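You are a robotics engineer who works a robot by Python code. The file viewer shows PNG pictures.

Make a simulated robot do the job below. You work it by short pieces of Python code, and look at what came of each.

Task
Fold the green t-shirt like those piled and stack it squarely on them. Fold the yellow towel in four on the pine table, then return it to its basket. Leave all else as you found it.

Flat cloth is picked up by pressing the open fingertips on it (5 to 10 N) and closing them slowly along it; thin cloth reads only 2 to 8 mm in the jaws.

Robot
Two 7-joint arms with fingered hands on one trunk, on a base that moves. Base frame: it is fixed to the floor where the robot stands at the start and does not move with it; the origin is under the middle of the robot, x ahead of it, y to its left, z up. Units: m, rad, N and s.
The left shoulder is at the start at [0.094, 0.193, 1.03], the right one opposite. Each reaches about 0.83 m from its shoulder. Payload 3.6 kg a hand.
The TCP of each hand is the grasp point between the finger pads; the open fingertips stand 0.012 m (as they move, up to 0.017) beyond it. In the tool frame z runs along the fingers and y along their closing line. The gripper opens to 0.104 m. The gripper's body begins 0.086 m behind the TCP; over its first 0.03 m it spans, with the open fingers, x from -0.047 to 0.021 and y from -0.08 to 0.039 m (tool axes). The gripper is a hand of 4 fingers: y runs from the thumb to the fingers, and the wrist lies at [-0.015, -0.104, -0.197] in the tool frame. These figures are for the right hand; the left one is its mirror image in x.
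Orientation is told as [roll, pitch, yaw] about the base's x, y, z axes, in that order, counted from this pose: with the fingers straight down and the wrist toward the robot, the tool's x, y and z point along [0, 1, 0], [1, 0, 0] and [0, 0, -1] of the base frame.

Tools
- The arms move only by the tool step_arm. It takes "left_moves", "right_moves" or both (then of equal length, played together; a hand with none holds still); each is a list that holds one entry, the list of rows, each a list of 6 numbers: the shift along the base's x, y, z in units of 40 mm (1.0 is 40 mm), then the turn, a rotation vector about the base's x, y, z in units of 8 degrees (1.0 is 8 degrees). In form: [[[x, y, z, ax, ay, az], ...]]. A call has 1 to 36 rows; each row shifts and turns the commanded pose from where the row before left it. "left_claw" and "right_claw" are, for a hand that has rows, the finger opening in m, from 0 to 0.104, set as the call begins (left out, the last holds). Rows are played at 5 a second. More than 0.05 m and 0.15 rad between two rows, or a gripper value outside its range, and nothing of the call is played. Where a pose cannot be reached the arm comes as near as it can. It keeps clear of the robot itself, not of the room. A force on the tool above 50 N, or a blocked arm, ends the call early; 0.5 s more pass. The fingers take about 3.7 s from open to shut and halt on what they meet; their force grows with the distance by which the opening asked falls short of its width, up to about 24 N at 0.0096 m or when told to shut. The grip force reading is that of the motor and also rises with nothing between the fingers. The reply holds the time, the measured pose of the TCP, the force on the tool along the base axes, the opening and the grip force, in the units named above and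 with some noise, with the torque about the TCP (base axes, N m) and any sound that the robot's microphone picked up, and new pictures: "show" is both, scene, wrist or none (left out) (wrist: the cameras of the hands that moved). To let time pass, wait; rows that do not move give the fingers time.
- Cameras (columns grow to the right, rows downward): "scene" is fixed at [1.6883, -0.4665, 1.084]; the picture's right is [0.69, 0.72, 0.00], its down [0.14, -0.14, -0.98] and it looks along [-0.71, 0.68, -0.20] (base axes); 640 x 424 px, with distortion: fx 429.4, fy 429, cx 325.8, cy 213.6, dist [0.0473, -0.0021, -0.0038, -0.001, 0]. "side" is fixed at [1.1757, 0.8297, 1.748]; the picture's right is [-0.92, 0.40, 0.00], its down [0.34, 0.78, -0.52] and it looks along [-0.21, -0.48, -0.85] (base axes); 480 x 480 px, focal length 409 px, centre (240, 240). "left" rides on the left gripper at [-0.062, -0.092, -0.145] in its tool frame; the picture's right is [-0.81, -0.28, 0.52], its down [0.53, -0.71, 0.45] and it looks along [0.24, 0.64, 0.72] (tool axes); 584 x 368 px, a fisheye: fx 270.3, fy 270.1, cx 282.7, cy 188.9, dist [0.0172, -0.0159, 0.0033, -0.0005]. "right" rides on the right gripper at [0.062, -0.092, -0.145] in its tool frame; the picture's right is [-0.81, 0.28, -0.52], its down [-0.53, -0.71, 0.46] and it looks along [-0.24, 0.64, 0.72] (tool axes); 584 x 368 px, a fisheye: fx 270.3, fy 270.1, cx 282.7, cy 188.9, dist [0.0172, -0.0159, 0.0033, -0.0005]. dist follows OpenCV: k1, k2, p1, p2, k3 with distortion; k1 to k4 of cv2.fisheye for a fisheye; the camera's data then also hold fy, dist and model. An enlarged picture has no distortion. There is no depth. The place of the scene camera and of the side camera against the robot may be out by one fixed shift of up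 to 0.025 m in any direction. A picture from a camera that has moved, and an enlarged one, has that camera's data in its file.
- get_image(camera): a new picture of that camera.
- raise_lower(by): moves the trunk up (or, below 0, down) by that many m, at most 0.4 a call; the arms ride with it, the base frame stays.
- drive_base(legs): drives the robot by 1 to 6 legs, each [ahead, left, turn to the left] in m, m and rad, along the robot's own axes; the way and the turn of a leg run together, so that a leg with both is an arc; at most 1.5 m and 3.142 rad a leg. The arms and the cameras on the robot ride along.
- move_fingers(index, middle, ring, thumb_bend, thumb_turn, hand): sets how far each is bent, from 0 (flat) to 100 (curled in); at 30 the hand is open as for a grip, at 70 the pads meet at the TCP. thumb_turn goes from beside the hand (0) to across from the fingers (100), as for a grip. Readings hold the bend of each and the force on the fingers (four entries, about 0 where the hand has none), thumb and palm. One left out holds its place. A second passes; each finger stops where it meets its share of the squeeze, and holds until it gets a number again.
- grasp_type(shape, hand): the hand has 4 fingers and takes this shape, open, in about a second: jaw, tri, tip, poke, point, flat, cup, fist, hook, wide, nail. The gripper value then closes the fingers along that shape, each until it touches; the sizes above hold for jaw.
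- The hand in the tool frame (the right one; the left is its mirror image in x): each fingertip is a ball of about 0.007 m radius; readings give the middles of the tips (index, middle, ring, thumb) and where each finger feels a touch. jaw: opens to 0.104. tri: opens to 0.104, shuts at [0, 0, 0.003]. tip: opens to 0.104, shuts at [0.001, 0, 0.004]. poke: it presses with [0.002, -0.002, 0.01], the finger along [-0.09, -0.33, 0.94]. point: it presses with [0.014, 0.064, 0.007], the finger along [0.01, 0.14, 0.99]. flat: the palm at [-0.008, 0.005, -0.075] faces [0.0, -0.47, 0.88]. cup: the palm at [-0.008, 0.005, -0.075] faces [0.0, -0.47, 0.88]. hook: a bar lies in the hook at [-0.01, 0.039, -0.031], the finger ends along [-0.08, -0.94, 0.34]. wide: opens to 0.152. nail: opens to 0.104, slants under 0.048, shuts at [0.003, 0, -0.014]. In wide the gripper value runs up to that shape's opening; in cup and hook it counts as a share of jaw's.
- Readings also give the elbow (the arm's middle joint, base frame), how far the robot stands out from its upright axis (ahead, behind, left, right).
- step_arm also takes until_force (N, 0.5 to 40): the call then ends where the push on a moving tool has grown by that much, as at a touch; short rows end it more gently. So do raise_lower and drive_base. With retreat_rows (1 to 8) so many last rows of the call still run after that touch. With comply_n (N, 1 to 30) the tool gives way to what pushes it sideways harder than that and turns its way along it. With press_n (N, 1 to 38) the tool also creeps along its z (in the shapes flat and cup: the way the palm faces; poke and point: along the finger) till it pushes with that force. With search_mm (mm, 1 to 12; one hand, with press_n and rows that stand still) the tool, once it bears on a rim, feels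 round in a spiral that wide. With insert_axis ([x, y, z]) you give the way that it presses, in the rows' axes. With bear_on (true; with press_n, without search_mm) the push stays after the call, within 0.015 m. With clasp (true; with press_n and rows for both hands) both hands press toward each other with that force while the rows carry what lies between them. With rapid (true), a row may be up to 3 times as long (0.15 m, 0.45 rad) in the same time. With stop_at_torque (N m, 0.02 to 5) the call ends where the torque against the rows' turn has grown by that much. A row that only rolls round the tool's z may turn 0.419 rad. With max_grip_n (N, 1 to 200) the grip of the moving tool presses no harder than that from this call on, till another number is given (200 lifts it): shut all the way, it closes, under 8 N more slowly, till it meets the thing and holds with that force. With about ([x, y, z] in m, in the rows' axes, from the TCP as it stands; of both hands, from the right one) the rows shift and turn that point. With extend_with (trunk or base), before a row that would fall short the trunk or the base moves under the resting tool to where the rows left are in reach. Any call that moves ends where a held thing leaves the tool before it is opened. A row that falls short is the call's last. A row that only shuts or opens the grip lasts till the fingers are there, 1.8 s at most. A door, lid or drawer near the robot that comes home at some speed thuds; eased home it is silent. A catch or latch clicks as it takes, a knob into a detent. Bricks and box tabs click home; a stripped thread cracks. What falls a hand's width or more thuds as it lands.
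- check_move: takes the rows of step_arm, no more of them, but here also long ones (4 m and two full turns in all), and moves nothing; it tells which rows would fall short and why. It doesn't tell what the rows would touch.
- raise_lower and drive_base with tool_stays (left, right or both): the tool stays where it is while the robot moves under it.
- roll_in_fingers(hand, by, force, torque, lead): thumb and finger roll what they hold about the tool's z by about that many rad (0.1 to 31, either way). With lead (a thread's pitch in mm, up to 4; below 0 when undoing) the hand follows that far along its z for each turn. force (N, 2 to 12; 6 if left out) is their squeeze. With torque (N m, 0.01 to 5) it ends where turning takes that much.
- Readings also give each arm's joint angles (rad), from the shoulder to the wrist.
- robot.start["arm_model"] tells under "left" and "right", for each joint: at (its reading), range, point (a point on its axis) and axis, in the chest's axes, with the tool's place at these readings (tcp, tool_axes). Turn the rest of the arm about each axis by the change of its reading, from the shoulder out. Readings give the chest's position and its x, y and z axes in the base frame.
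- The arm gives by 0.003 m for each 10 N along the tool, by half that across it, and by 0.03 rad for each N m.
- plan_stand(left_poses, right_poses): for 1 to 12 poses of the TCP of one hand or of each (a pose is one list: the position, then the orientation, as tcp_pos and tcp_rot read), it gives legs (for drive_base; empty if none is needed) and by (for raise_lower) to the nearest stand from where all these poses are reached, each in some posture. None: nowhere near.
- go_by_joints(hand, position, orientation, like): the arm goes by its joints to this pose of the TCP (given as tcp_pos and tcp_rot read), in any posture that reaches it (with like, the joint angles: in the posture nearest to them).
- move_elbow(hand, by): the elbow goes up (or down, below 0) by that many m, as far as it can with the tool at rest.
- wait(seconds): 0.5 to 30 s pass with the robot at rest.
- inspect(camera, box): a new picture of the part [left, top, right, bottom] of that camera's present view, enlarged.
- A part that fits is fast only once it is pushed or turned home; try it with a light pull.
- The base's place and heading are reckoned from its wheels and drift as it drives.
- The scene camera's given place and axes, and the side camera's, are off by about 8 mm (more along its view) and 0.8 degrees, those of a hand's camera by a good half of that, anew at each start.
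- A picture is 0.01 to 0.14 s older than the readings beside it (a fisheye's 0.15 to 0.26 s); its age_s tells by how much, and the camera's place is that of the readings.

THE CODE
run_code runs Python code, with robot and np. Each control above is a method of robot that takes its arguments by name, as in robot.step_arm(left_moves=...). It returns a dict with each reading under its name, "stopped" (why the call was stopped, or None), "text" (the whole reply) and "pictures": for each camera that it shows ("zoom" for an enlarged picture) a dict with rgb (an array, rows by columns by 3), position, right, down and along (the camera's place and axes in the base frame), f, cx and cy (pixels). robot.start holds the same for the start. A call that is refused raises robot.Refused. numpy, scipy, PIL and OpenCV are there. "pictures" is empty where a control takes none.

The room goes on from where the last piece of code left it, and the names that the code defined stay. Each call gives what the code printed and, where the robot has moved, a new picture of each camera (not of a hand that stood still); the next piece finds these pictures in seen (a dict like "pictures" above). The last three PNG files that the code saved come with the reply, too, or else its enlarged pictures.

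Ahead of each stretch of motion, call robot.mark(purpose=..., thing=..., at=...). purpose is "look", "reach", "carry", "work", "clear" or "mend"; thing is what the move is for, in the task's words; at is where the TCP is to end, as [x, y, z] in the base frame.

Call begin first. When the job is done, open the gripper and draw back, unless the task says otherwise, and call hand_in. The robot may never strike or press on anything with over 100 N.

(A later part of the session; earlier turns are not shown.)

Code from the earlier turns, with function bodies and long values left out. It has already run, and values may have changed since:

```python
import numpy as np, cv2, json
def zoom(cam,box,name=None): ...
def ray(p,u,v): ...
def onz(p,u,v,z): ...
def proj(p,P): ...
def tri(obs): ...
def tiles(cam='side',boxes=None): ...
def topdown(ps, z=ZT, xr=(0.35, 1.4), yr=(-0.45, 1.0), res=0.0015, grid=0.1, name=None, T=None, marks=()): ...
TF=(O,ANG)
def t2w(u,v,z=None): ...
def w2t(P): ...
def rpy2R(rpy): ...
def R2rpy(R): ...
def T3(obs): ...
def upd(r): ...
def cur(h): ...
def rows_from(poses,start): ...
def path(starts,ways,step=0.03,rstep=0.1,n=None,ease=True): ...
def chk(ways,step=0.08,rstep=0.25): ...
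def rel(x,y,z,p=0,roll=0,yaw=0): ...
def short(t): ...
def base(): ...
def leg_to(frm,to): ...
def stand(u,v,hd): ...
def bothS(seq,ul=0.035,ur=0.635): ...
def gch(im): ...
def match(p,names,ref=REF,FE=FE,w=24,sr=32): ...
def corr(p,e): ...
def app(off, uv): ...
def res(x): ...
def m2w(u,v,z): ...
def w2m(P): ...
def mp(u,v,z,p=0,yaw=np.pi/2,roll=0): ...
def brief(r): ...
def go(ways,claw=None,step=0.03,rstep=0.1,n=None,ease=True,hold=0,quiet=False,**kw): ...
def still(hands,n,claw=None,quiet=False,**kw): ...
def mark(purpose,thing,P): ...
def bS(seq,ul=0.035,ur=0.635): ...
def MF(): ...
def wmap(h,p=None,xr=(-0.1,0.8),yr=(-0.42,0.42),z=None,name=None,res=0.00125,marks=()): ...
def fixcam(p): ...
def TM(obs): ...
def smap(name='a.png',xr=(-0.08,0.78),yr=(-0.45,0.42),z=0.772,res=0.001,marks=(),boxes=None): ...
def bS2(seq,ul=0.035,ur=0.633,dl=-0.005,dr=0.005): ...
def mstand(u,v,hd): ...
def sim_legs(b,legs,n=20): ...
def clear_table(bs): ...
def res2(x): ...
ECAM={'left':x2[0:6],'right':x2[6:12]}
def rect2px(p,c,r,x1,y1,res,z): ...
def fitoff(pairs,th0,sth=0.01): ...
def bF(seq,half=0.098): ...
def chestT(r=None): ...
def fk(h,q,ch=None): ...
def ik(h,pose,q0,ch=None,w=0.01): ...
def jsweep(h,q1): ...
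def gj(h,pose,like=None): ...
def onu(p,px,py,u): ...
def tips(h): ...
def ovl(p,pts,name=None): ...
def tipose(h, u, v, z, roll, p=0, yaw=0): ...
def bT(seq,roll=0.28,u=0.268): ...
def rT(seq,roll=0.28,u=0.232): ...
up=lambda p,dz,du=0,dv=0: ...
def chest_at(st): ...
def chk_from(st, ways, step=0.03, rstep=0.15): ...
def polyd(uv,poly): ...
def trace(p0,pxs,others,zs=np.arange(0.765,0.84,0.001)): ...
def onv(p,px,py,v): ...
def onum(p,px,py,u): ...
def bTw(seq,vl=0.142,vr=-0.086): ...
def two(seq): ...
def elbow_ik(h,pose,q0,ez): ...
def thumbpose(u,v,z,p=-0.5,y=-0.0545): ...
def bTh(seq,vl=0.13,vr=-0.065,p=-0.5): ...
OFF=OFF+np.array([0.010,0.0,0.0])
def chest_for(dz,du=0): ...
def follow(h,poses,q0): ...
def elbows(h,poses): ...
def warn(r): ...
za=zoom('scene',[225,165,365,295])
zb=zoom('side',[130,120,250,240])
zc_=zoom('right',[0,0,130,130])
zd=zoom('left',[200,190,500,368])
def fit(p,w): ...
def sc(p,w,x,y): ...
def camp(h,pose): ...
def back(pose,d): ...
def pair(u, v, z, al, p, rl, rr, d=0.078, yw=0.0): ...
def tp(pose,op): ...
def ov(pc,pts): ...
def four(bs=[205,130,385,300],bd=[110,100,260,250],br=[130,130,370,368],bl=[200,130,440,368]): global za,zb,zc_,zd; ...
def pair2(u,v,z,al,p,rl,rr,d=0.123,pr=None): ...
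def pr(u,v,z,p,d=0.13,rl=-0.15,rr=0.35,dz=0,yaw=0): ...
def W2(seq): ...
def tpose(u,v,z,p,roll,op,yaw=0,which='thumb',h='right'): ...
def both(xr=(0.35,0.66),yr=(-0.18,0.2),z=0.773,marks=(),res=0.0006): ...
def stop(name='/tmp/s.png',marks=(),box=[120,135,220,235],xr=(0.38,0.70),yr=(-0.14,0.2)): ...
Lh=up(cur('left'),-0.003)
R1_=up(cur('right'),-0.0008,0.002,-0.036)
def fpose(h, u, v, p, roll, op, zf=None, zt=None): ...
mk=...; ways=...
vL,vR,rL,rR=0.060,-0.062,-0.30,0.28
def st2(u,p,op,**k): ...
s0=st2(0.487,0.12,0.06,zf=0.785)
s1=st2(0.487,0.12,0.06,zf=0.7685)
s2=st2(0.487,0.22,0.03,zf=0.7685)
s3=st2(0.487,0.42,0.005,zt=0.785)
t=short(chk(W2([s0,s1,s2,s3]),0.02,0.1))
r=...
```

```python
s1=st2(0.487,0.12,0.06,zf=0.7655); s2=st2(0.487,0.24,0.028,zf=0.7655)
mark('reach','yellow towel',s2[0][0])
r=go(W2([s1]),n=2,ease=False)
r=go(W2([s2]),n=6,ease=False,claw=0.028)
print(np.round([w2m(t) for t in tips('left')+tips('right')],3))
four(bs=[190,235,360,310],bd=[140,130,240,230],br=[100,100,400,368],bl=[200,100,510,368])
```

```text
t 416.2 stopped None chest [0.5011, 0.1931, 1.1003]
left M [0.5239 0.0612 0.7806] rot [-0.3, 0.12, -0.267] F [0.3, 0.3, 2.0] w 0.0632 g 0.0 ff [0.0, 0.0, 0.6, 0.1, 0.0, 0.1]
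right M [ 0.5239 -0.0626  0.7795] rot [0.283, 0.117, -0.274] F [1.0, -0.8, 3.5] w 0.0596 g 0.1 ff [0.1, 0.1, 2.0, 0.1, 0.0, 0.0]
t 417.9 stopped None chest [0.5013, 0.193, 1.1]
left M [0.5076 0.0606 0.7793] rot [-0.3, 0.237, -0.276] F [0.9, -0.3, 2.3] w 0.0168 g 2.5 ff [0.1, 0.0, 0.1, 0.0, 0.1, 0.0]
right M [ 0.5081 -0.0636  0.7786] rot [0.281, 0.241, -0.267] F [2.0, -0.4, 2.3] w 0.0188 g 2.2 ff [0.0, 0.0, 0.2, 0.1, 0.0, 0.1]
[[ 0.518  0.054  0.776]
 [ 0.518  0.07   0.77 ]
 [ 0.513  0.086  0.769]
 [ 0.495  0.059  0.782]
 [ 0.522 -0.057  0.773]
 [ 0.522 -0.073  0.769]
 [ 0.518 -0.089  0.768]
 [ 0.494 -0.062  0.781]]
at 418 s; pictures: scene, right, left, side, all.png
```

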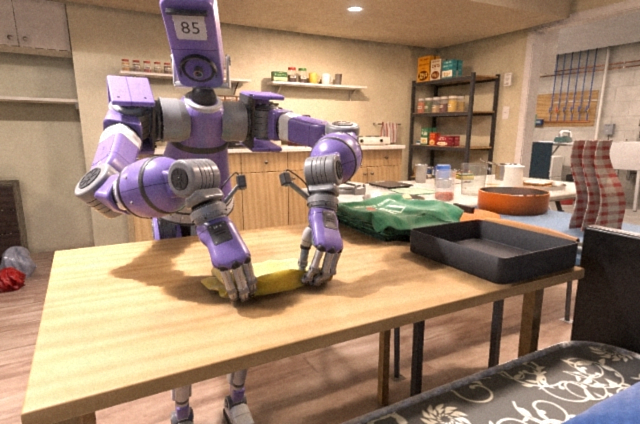

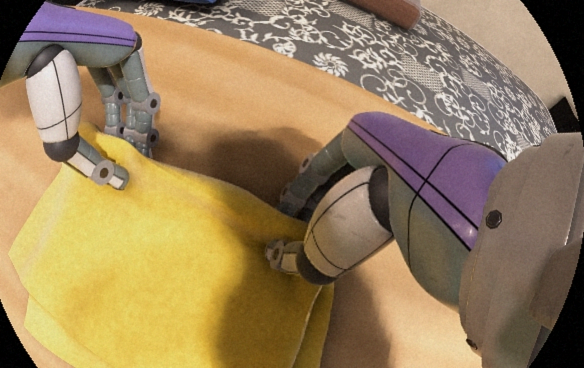

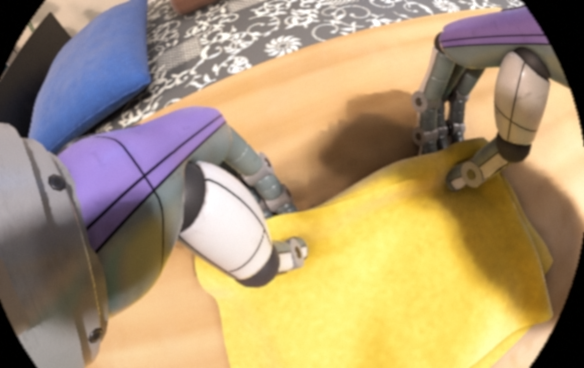

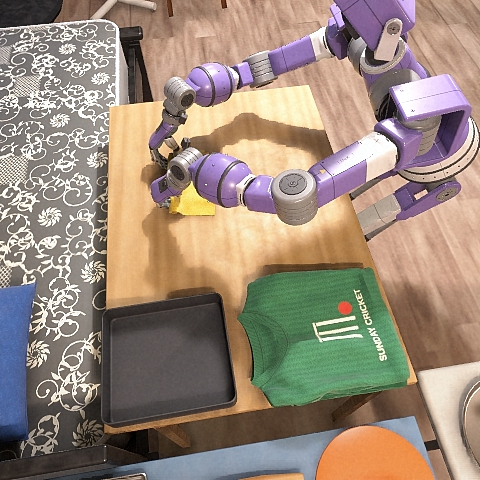

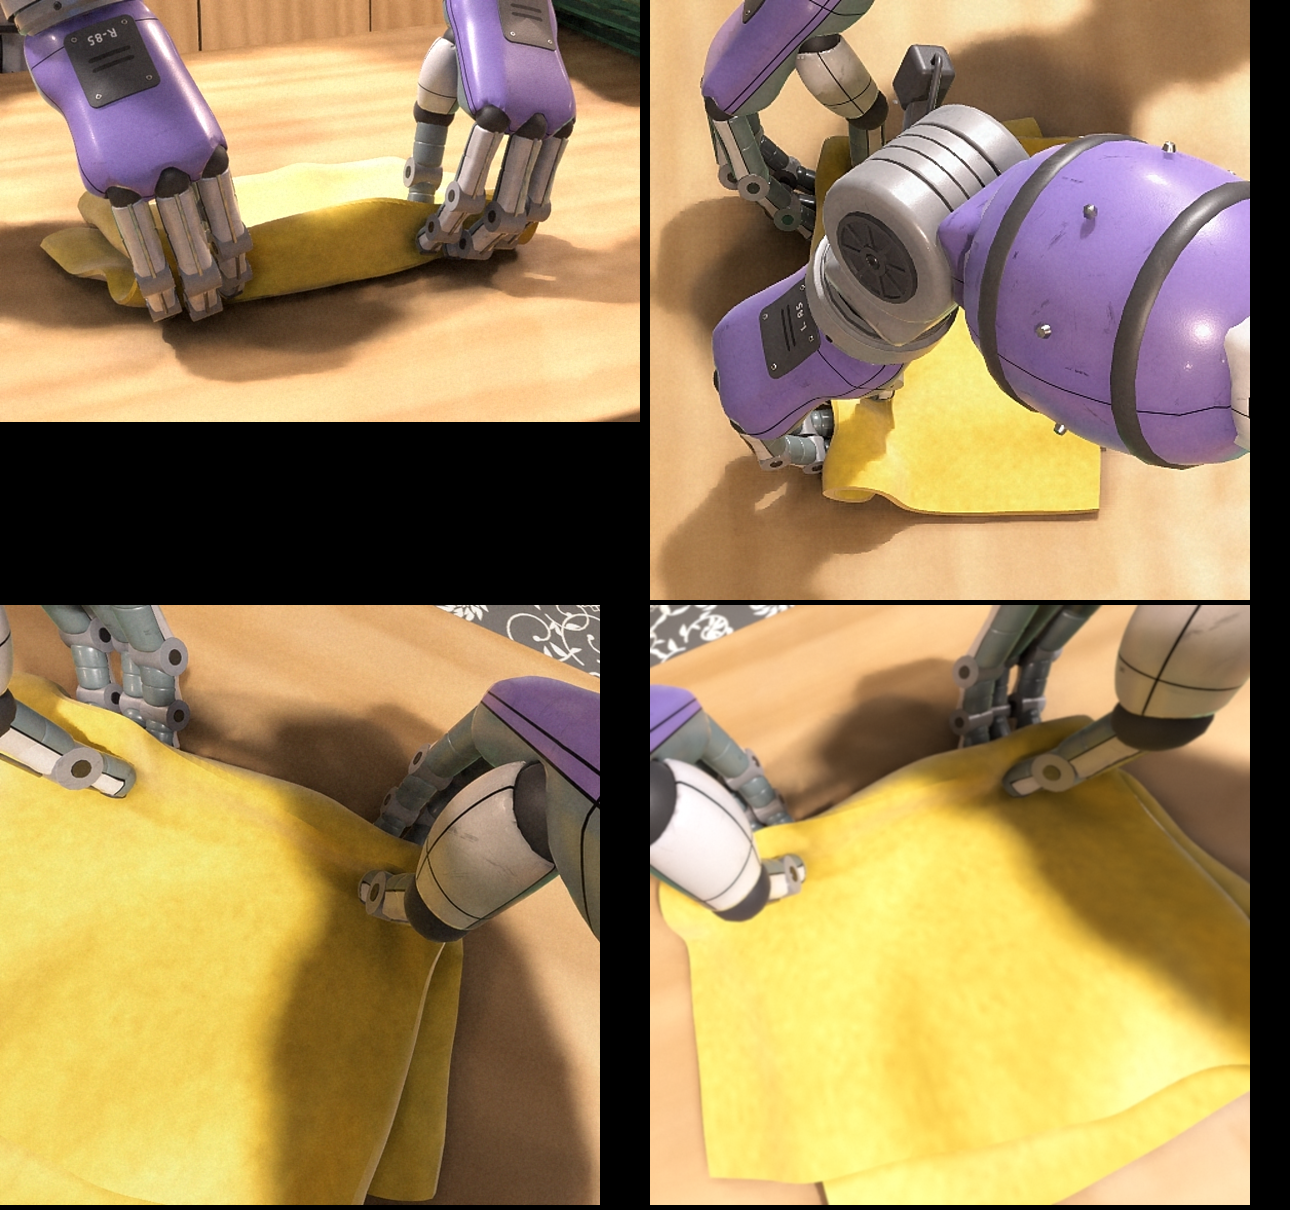

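```python
r=still(['left','right'],4,claw=0.0); print(r['left_fingertips'],r['right_fingertips'])
def hp(u,vc,z,p,rl=-0.30,rr=0.28,d=0.123,dz=0): return mp(u,vc+d/2,z,p,0,rl),mp(u,vc-d/2,z+dz,p,0,rr)
seq=[hp(0.49,0,0.82,0.2),hp(0.45,0,0.88,0.05),hp(0.425,0,0.95,-0.05)]
t=short(chk(W2(seq),0.02,0.1)); print(t)
if t.startswith('every'):
    mark('carry','yellow towel',m2w(0.56,0.58,0.80))
    r=go(W2(seq),step=0.018,rstep=0.08,hold=1); print(r['left_fingertips'],r['right_fingertips'])
    four(bs=[185,150,335,285],bd=[150,105,280,235],br=[60,100,360,368],bl=[180,60,490,368])
```

```text
t 419.4 stopped None chest [0.5011, 0.1932, 1.1]
left M [0.5077 0.0606 0.7797] rot [-0.302, 0.237, -0.278] F [-0.3, -1.3, 4.0] w 0.0024 g 23.9 ff [0.0, 0.0, 0.1, 0.1, 0.0, 0.0]
right M [ 0.5079 -0.0623  0.7788] rot [0.283, 0.241, -0.264] F [2.1, 0.7, 3.2] w 0.008 g 24.0 ff [0.1, 0.0, 0.1, 0.0, 0.0, 0.0]
[[-0.0084, 0.0057, 0.0041], [0.0115, 0.006, 0.0036], [0.0274, 0.002, 0.0], [-0.0013, -0.0118, 0.0016]] [[0.0021, 0.01, 0.0031], [-0.0109, 0.0103, 0.0035], [-0.0274, 0.0071, 0.0012], [0.0013, -0.01, 0.0024]]
every row is in reach
t 423.0 stopped None chest [0.5013, 0.193, 1.1014]
left M [0.425  0.0614 0.9482] rot [-0.3, -0.04, -0.274] F [-0.2, -0.2, -0.1] w 0.0 g 23.6 ff [0.1, 0.0, 0.0, 0.0, 0.0, 0.1]
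right M [ 0.4248 -0.0618  0.9485] rot [0.277, -0.047, -0.277] F [1.0, 0.6, -0.8] w 0.0024 g 23.8 ff [0.1, 0.1, 0.1, 0.1, 0.0, 0.1]
[[-0.0057, 0.0053, 0.0051], [0.0135, 0.0026, 0.0041], [0.0288, 0.0001, -0.0003], [-0.0019, -0.0103, 0.003]] [[0.0014, 0.0103, 0.0033], [-0.0132, 0.008, 0.0042], [-0.0282, 0.0034, 0.0012], [0.0009, -0.0094, 0.0012]]
at 424 s; pictures: scene, right, left, side, all.png
```

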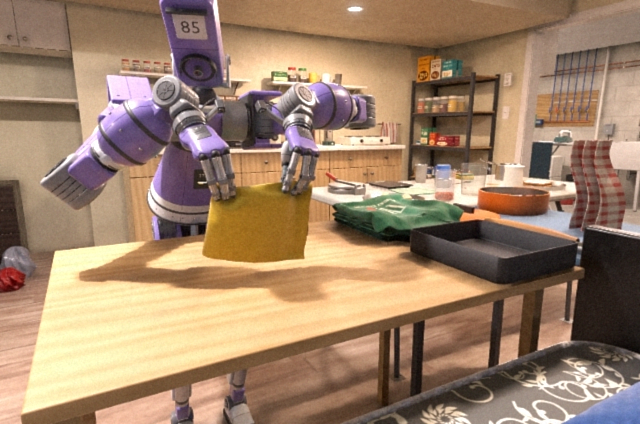

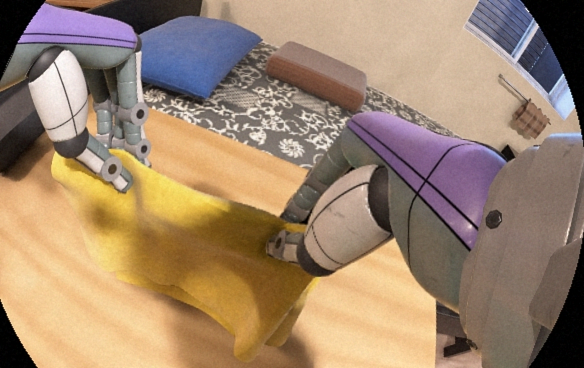

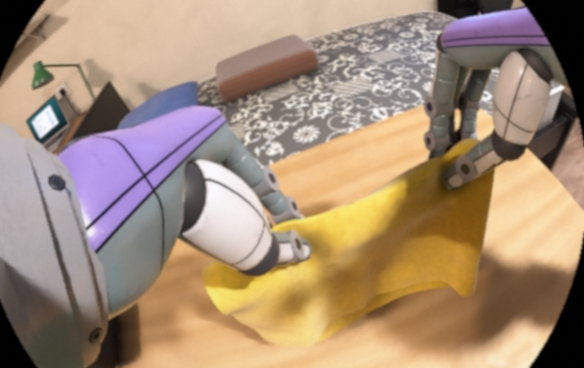

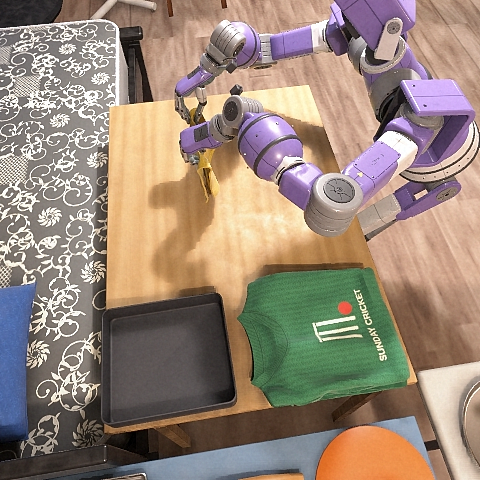

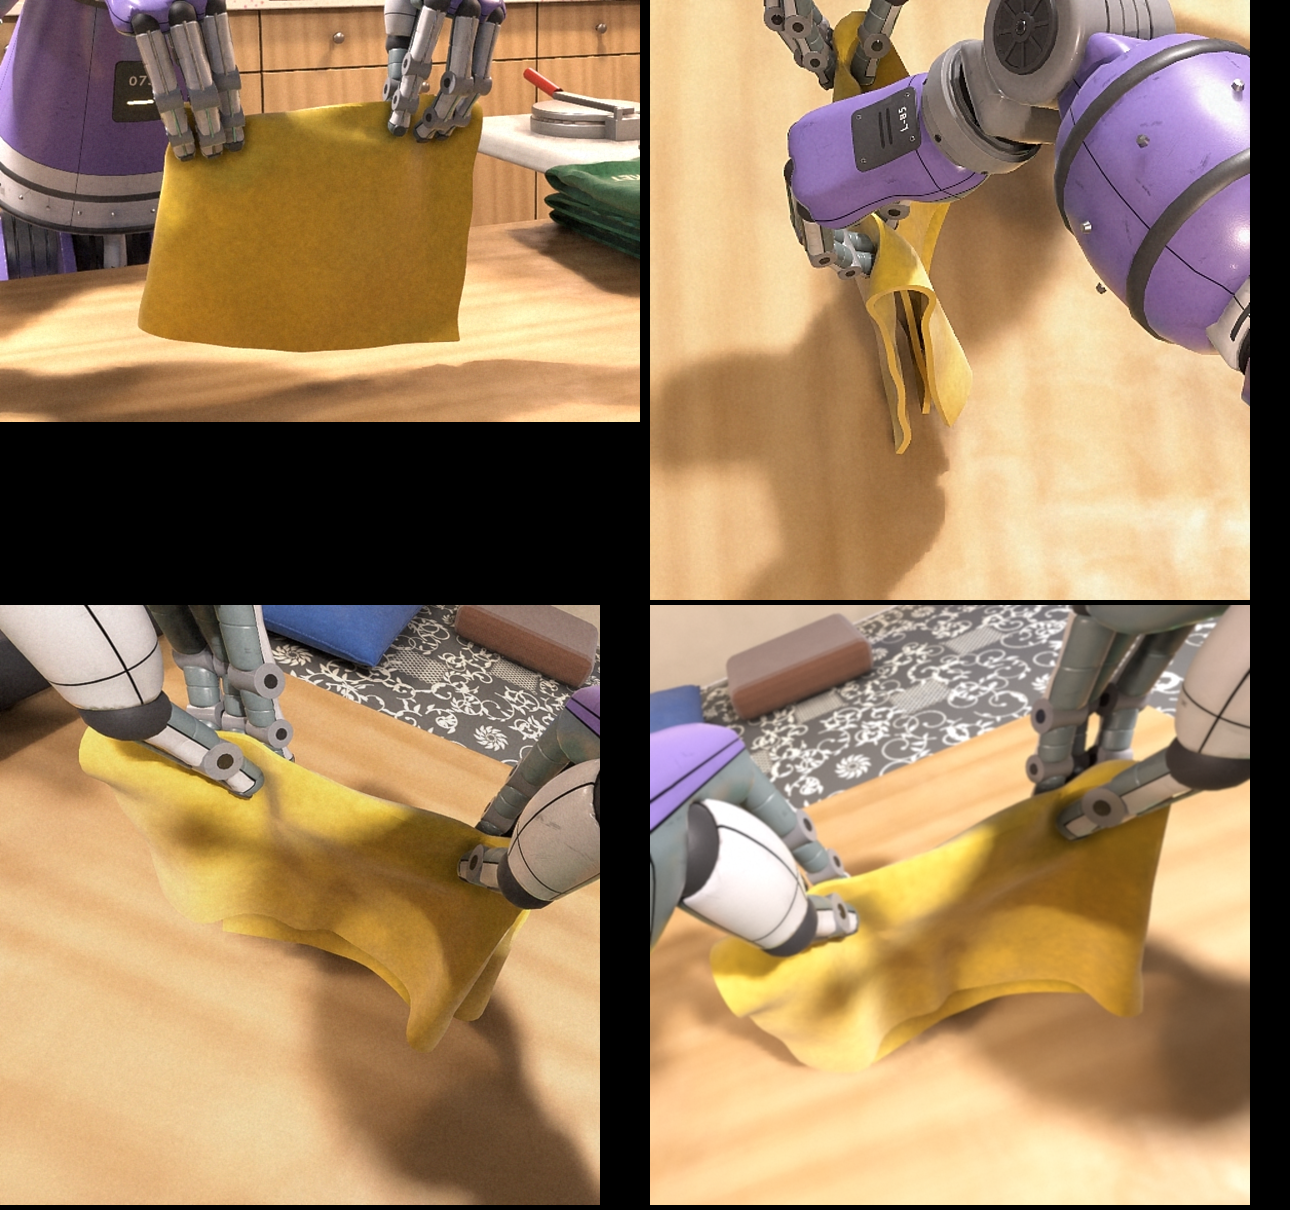

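```python
A=fixcam(za); B=fixcam(zb); Cc=corr(zc_,ECAM['right']); D=corr(zd,ECAM['left'])
print('near right bottom',TM([(Cc,*sc(zc_,600,425,445)),(D,*sc(zd,600,485,410))]))
print('far right bottom',TM([(Cc,*sc(zc_,600,480,413)),(A,*sc(za,640,139,328))]))
print('L4 corner',TM([(A,*sc(za,640,459,341)),(B,*sc(zb,600,252,452))]))
print('ridge left',TM([(A,*sc(za,640,481,115)),(B,*sc(zb,600,245,288))]))
for st in [(-0.15,0.38,0),(-0.14,0.39,0)]:
  for ue,pe in ((0.60,0),(0.61,-0.1),(0.62,-0.15),(0.63,-0.2)):
    seq=[hp(0.43,0.42,1.01,-0.1),hp(0.465,0.52,1.0,-0.1),hp(0.465,0.52,0.925,-0.05),hp(0.54,0.52,0.85,pe/2),hp(ue,0.52,0.79,pe)]
    print(st,ue,pe,chk_from(mstand(*st),W2(seq),0.05,0.15)[:330])
```

```text
near right bottom (array([ 0.3543, -0.0848,  0.8185]), [0.0017, 0.0017])
far right bottom (array([ 0.385 , -0.1194,  0.8113]), [0.0014, 0.0014])
L4 corner (array([0.4252, 0.0979, 0.7788]), [0.0023, 0.0023])
ridge left (array([0.4203, 0.115 , 0.9453]), [0.0024, 0.0024])
(-0.15, 0.38, 0) 0.6 0 right hand would fall short: row 10 (row 10: the arm is stretched; short by 0.013 m and 0.0 rad; the last pose is in reach with the trunk moved by -0.05 m; with extend_wi
(-0.15, 0.38, 0) 0.61 -0.1 right hand would fall short: row 10 (row 10: the arm is stretched; short by 0.007 m and 0.0 rad; the last pose is in reach with the trunk moved by -0.05 m; with extend_wi
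(-0.15, 0.38, 0) 0.62 -0.15 right hand would fall short: row 10 (row 10: the arm is stretched; short by 0.011 m and 0.0 rad; the last pose is in reach with the trunk moved by -0.05 m; with extend_wi
(-0.15, 0.38, 0) 0.63 -0.2 right hand would fall short: row 10 (row 10: the arm is stretched; short by 0.015 m and 0.017 rad; the last pose is in reach with the trunk moved by -0.05 m; with extend_
(-0.14, 0.39, 0) 0.6 0 every row is in reach
(-0.14, 0.39, 0) 0.61 -0.1 every row is in reach
(-0.14, 0.39, 0) 0.62 -0.15 every row is in reach
(-0.14, 0.39, 0) 0.63 -0.2 every row is in reach
at 426 s; pictures: scene, side
```

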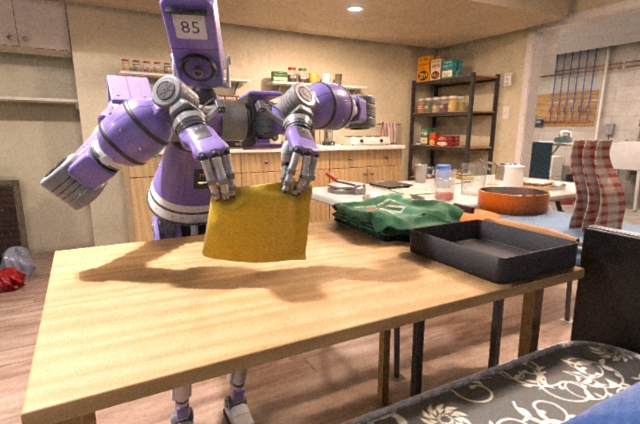

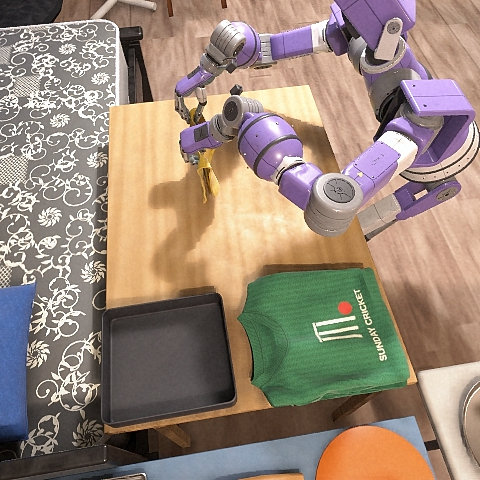

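```python
zk=zoom('side',[330,90,480,250],'/tmp/a.png'); zk2=zoom('scene',[130,150,260,260],'/tmp/b.png')
seq=[hp(0.46,0.10,1.0,-0.2),hp(0.50,0.135,1.015,-0.25)]
print(short(chk(W2(seq),0.03,0.1)))
print(elbows('left',[s[0] for s in seq]).round(3)[[0,-1]], elbows('right',[s[1] for s in seq]).round(3)[[0,-1]])
```

```text
every row is in reach
[[0.167 0.409 1.118]
 [0.131 0.441 1.12 ]] [[ 0.203 -0.301  0.961]
 [ 0.243 -0.206  1.008]]
at 426 s; pictures: scene, side, a.png, b.png
```

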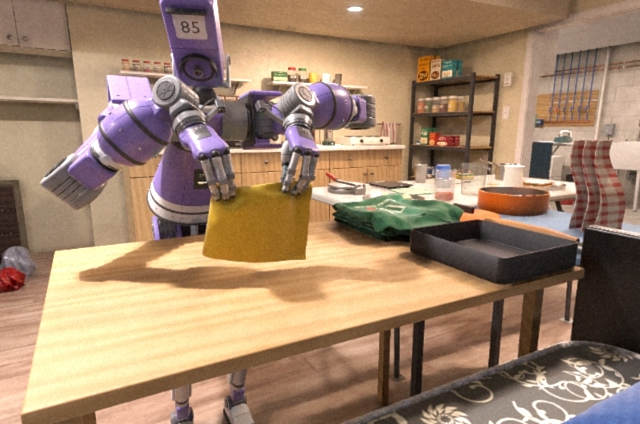

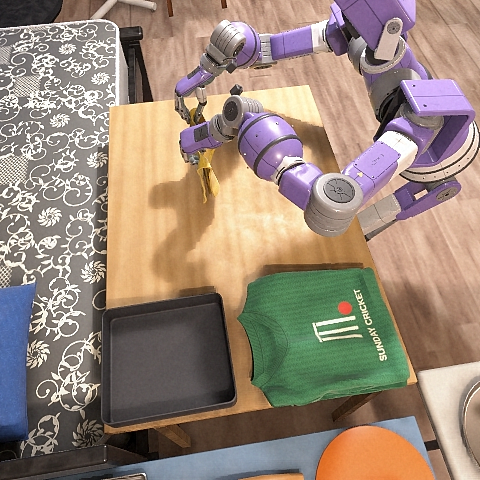

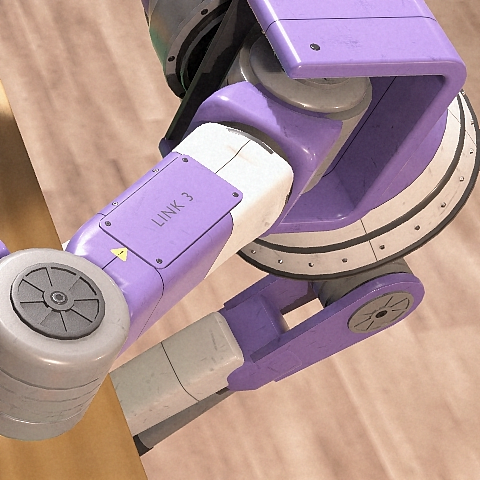

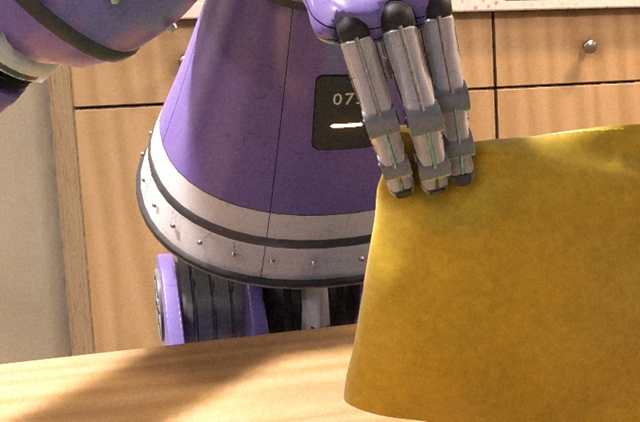

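```python
mark('carry','yellow towel',m2w(0.62,0.58,0.79))
r=go(W2(seq),step=0.025,rstep=0.08,quiet=True); brief(r)
leg=leg_to(base(),mstand(-0.139,0.388,0)); print(leg)
r=upd(robot.drive_base(legs=[leg])); brief(r); print(r['text'][:300]); print(w2m(list(base()[:2])+[0]),base()[2]-TF[1]-OFF[2], r['left_fingertips'],r['right_fingertips'])
four(bs=[370,130,600,300],bd=[80,260,260,440],br=[0,60,360,368],bl=[150,60,510,368])
```

```text
t 427.9 stopped None chest [0.5015, 0.1929, 1.1]
left M [0.5002 0.1972 1.0153] rot [-0.3, -0.251, -0.271] F [-0.1, -0.1, -0.2] w 0.0 g 23.7 ff [0.0, 0.0, 0.0, 0.0, 0.1, 0.0]
right M [0.4998 0.0733 1.0151] rot [0.277, -0.253, -0.267] F [1.1, -0.6, -0.2] w 0.0004 g 23.8 ff [0.1, 0.0, 0.1, 0.0, 0.0, 0.0]
[-0.0005829537922234833, 0.3892312360859412, 0.0004213889514420033]
t 432.0 stopped None chest [0.6047, 0.5633, 1.1001]
left M [0.4994 0.5788 1.0153] rot [-0.298, -0.251, -0.267] F [0.0, 0.4, 0.0] w 0.0 g 24.2 ff [0.1, 0.0, 0.0, 0.1, 0.1, 0.0]
right M [0.5    0.4552 1.0148] rot [0.279, -0.255, -0.267] F [1.2, -0.4, -0.8] w 0.0004 g 23.4 ff [0.0, 0.0, 0.0, 0.1, 0.0, 0.0]
t: 432.0
left_tcp_pos: [1.2131, 0.5964, 1.0153]
left_tcp_rot: [-0.298, -0.251, -0.267]
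left_wrist_force: [0.0, 0.4, 0.0]
left_torque: [-0.02, 0.05, -0.06]
left_grip_width: 0.0
left_grasp_force: 24.2
left_shape: jaw
left_bend: [67.0, 71.0, 72.0, 69.0, 100.0]
left_finger forces: [0.1, 0.0, 0.0, 0.1, 0
[-0.14074579  0.38566219  0.        ] 0.0015786110485579864 [[-0.0066, 0.006, 0.0046], [0.0138, 0.003, 0.0042], [0.0288, 0.0001, -0.0003], [-0.0019, -0.0103, 0.003]] [[0.0054, 0.0115, 0.0052], [-0.0109, 0.009, 0.0051], [-0.0279, 0.0016, 0.0007], [0.0045, -0.0071, 0.0018]]
at 433 s; pictures: scene, right, left, side, all.png
```

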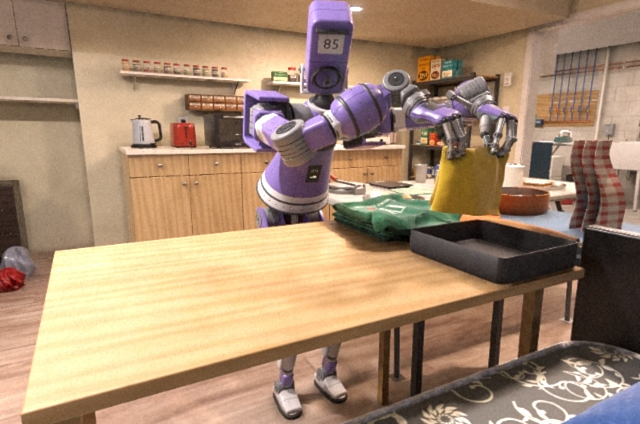

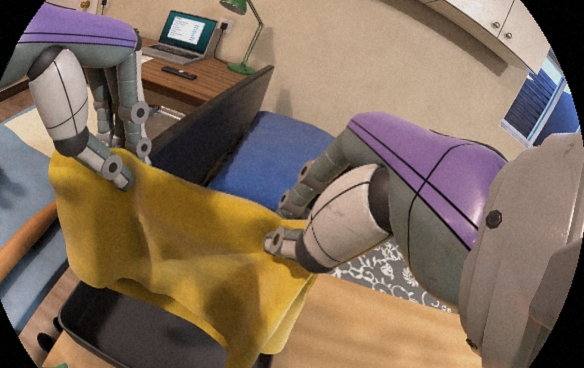

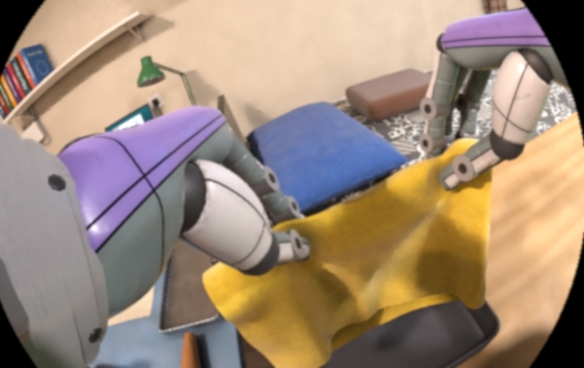

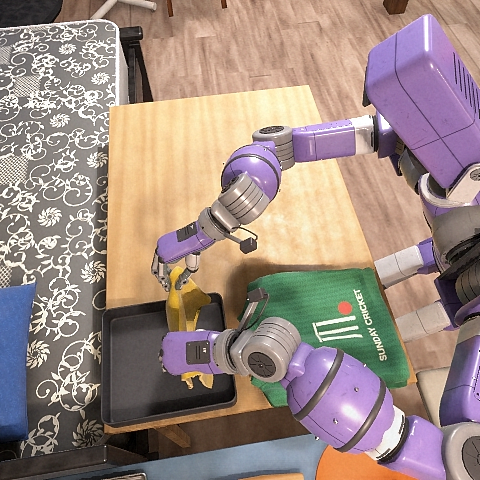

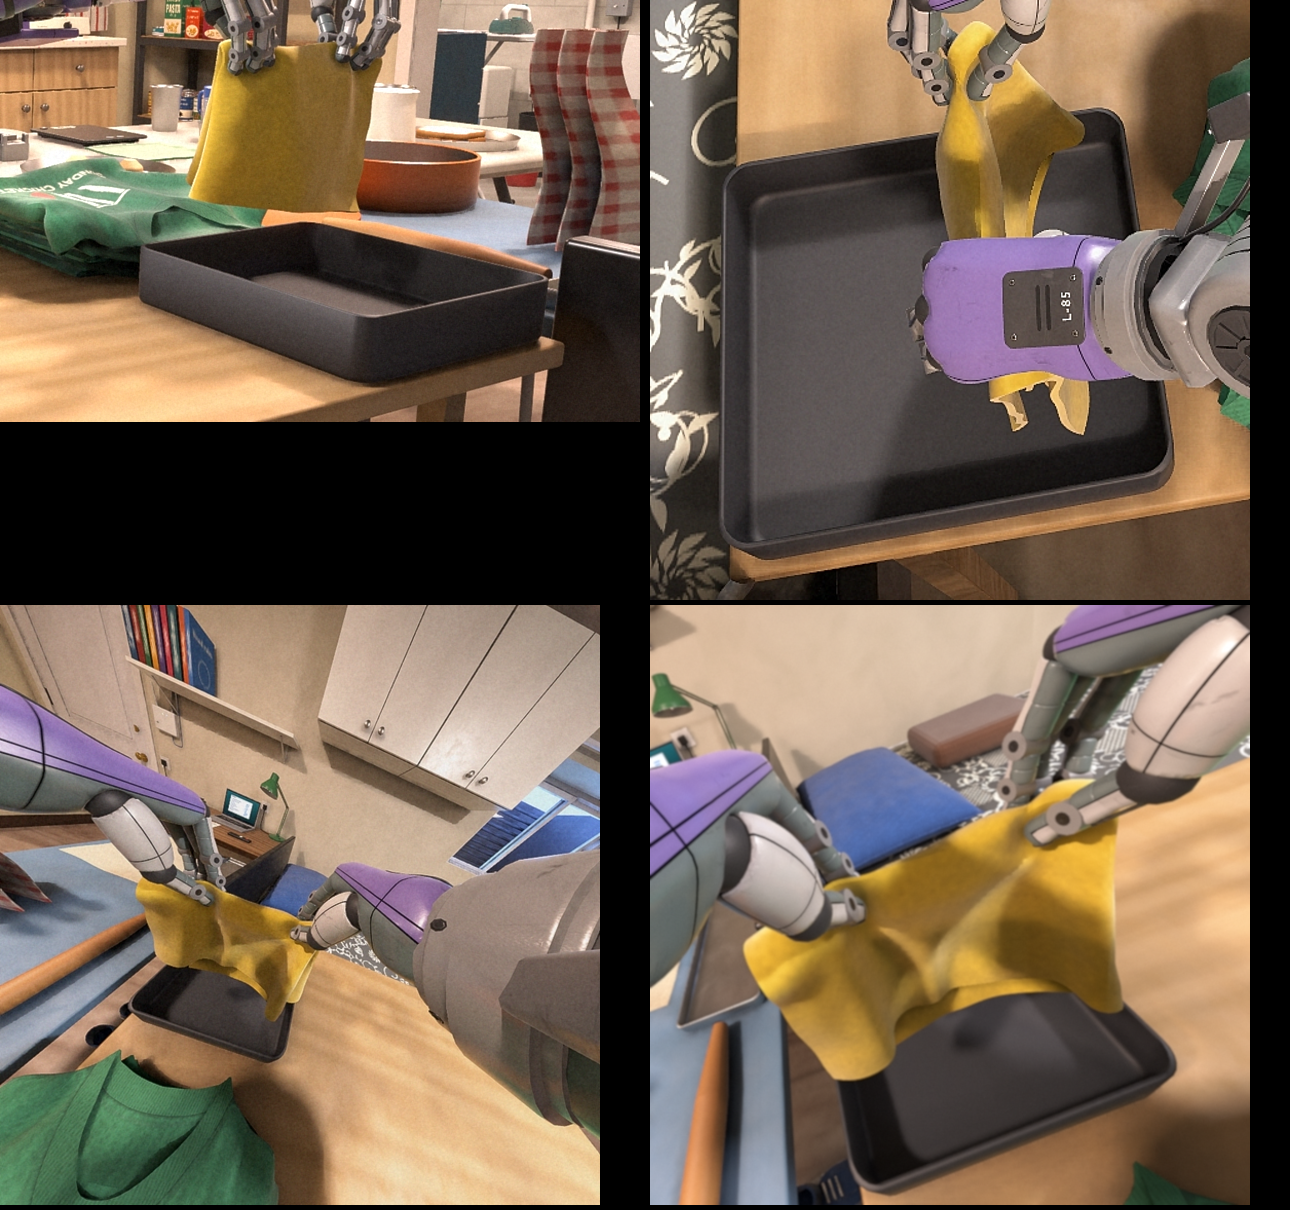

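```python
A=fixcam(za); B=fixcam(zb); Cc=corr(zc_,ECAM['right']); D=corr(zd,ECAM['left'])
print('near right bottom',TM([(Cc,*sc(zc_,600,275,417)),(D,*sc(zd,600,468,405)),(B,*sc(zb,600,430,137))]))
print('far right bottom',TM([(Cc,*sc(zc_,600,297,397)),(A,*sc(za,640,191,199))]))
print('L4 corner',TM([(A,*sc(za,640,357,211)),(B,*sc(zb,600,365,430))]))
print('L1 corner',TM([(D,*sc(zd,600,187,474)),(B,*sc(zb,600,433,433))]))
both(xr=(0.33,0.76),yr=(0.33,0.72),z=0.82,res=0.0006)
```

```text
near right bottom (array([0.4465, 0.429 , 0.8547]), [0.0003, 0.0069, 0.0072])
far right bottom (array([0.4809, 0.407 , 0.8731]), [0.0044, 0.0044])
L4 corner (array([0.5104, 0.6204, 0.8447]), [0.0009, 0.0009])
L1 corner (array([0.4643, 0.6368, 0.869 ]), [0.0048, 0.0048])
at 434 s; pictures: all.png
```

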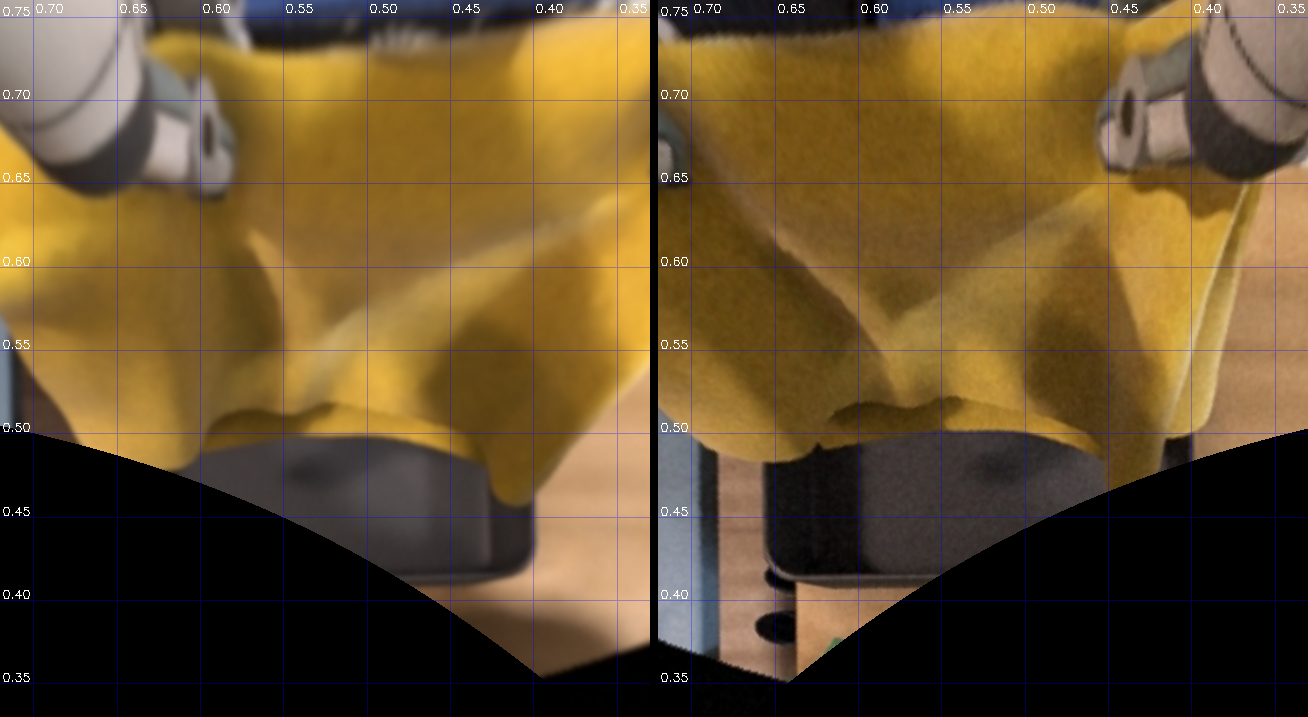

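```python
vc=0.525
seq=[hp(0.495,vc,0.975,-0.25),hp(0.492,vc,0.942,-0.22),hp(0.512,vc,0.910,-0.15),hp(0.555,vc,0.865,-0.1),hp(0.595,vc,0.825,-0.1),hp(0.628,vc,0.793,-0.17)]
ret=[hp(0.632,vc,0.82,-0.2),hp(0.62,vc,0.90,-0.2,d=0.14)]
t=short(chk(W2(seq+ret),0.02,0.1)); print(t)
if t.startswith('every'):
    mark('carry','yellow towel',seq[-1][0][0])
    r=go(W2(seq),step=0.015,rstep=0.08,hold=1)
    four(bs=[400,170,600,300],bd=[85,275,255,440],br=[60,100,360,368],bl=[180,100,490,368])
```

```text
every row is in reach
t 438.5 stopped None chest [0.6044, 0.5641, 1.1009]
left M [0.627  0.5872 0.7935] rot [-0.304, -0.168, -0.272] F [-0.4, 0.5, 2.4] w 0.0 g 24.1 ff [0.1, 0.1, 0.0, 0.0, 0.1, 0.0]
right M [0.6243 0.4638 0.7948] rot [0.279, -0.166, -0.274] F [0.9, -0.6, 0.5] w 0.0004 g 24.2 ff [0.0, 0.0, 0.1, 0.0, 0.1, 0.0]
at 439 s; pictures: scene, right, left, side, all.png
```

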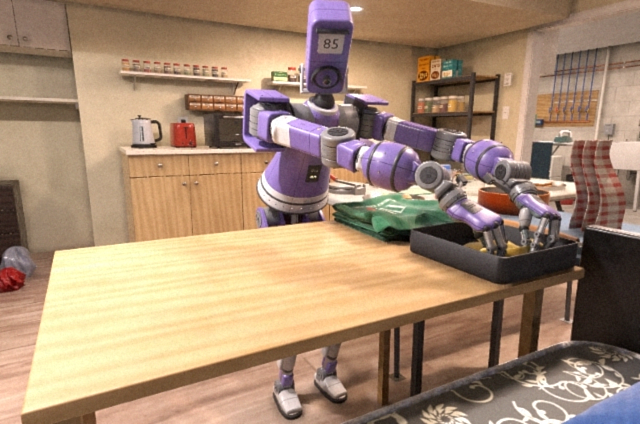

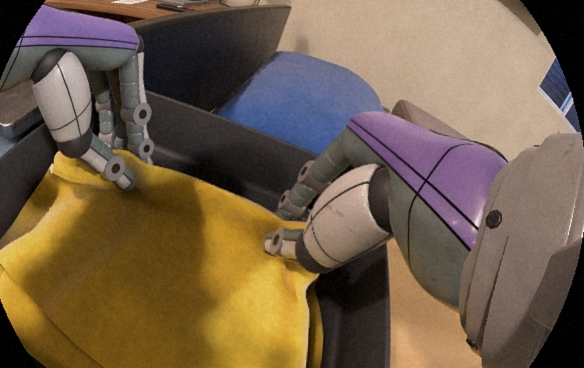

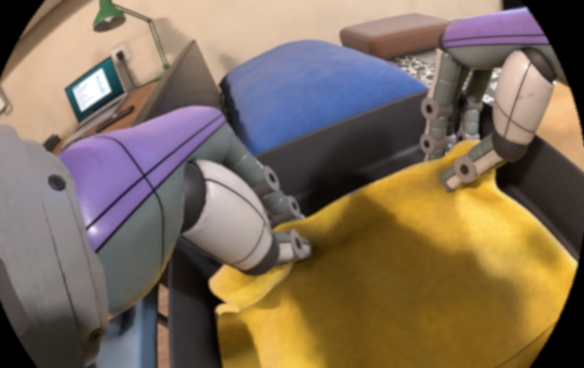

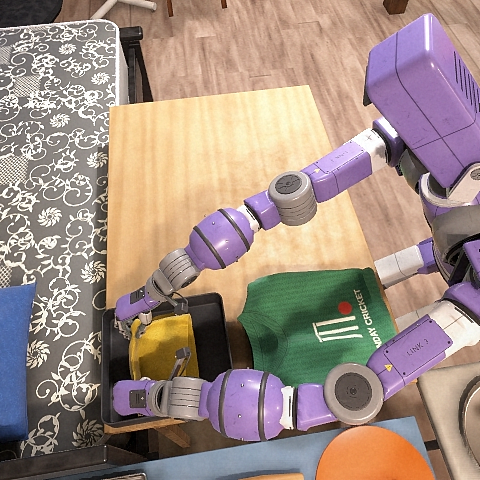

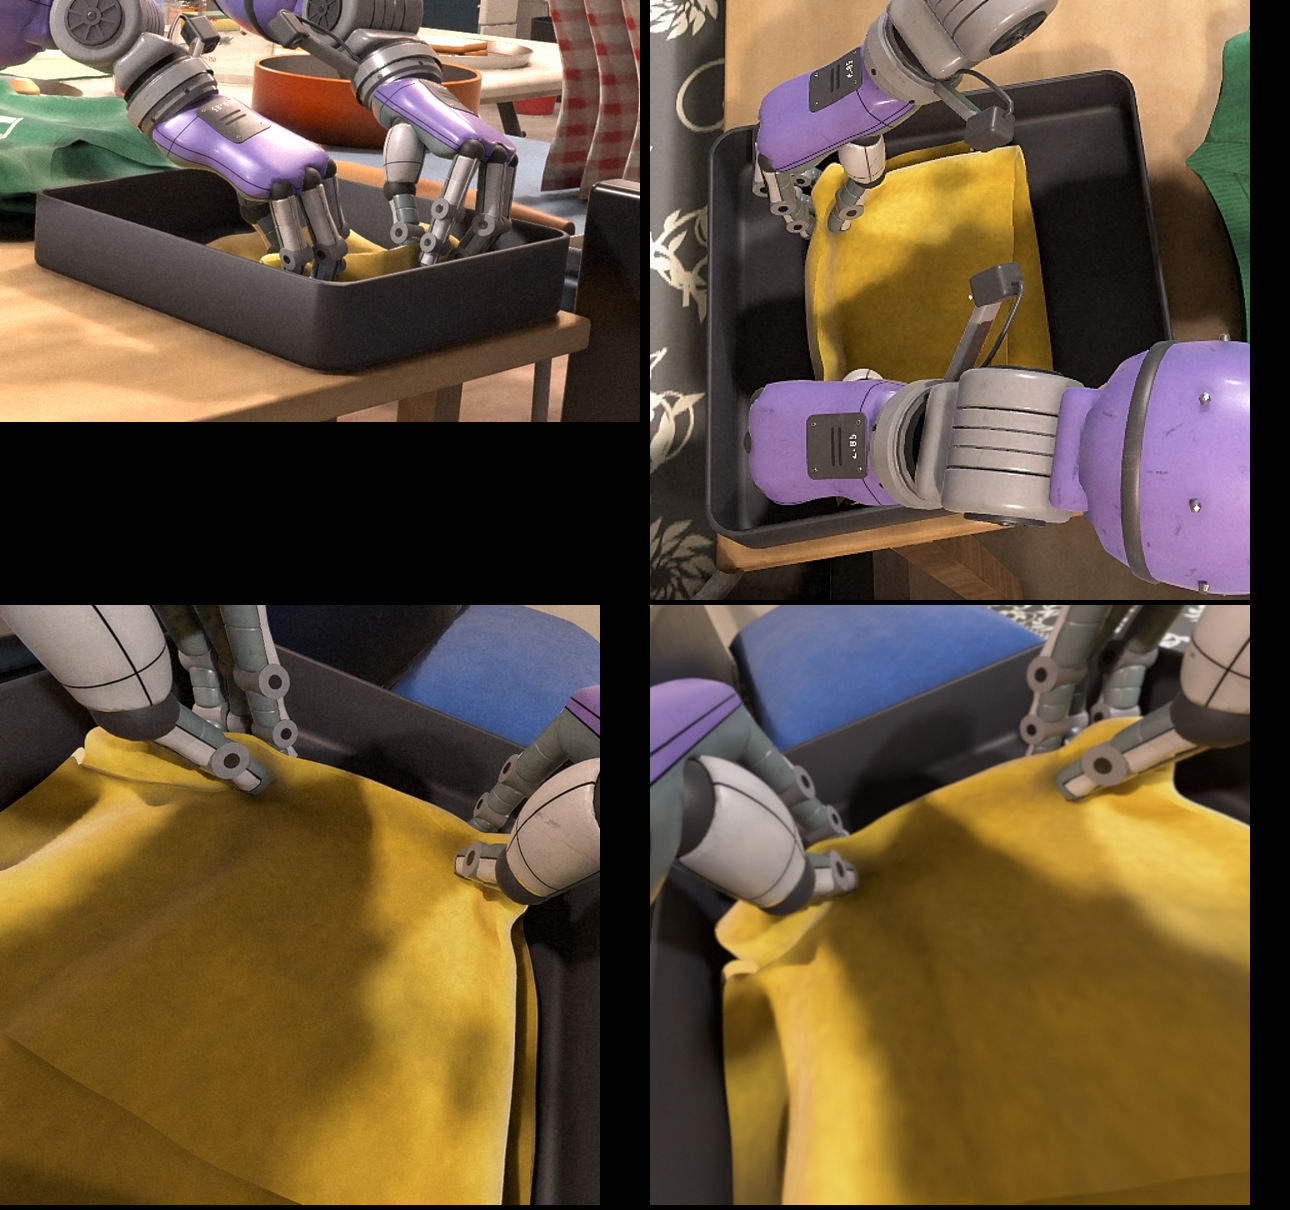

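```python
ret0=[hp(0.627,vc,0.803,-0.2)]
ret=[hp(0.630,vc,0.83,-0.22),hp(0.61,vc,0.90,-0.2,d=0.13),hp(0.53,vc-0.02,0.97,-0.1,d=0.16,rl=-0.15,rr=0.15)]
t=short(chk(W2(ret0+ret),0.02,0.1)); print(t)
if t.startswith('every'):
    mark('clear','yellow towel',ret[-1][0][0])
    r=go(W2(ret0),n=6,ease=False,claw=0.04,quiet=True)
    r=go(W2(ret),step=0.02,rstep=0.08)
    both(xr=(0.38,0.76),yr=(0.34,0.72),z=0.78,res=0.0006)
    zoom('side',[85,275,255,440],'/tmp/s.png'); zoom('scene',[400,190,600,300],'/tmp/c.png')
```

```text
every row is in reach
t 443.4 stopped None chest [0.6044, 0.5641, 1.1025]
left M [0.5299 0.5851 0.9704] rot [-0.145, -0.101, -0.27] F [0.0, 0.6, 0.5] w 0.0408 g 0.0 ff [0.0, 0.0, 0.0, 0.0, 0.1, 0.0]
right M [0.5302 0.4249 0.9701] rot [0.15, -0.101, -0.267] F [1.1, -0.6, -0.1] w 0.0412 g 0.0 ff [0.0, 0.1, 0.1, 0.0, 0.0, 0.0]
at 443 s; pictures: scene, right, left, side, all.png, s.png, c.png
```

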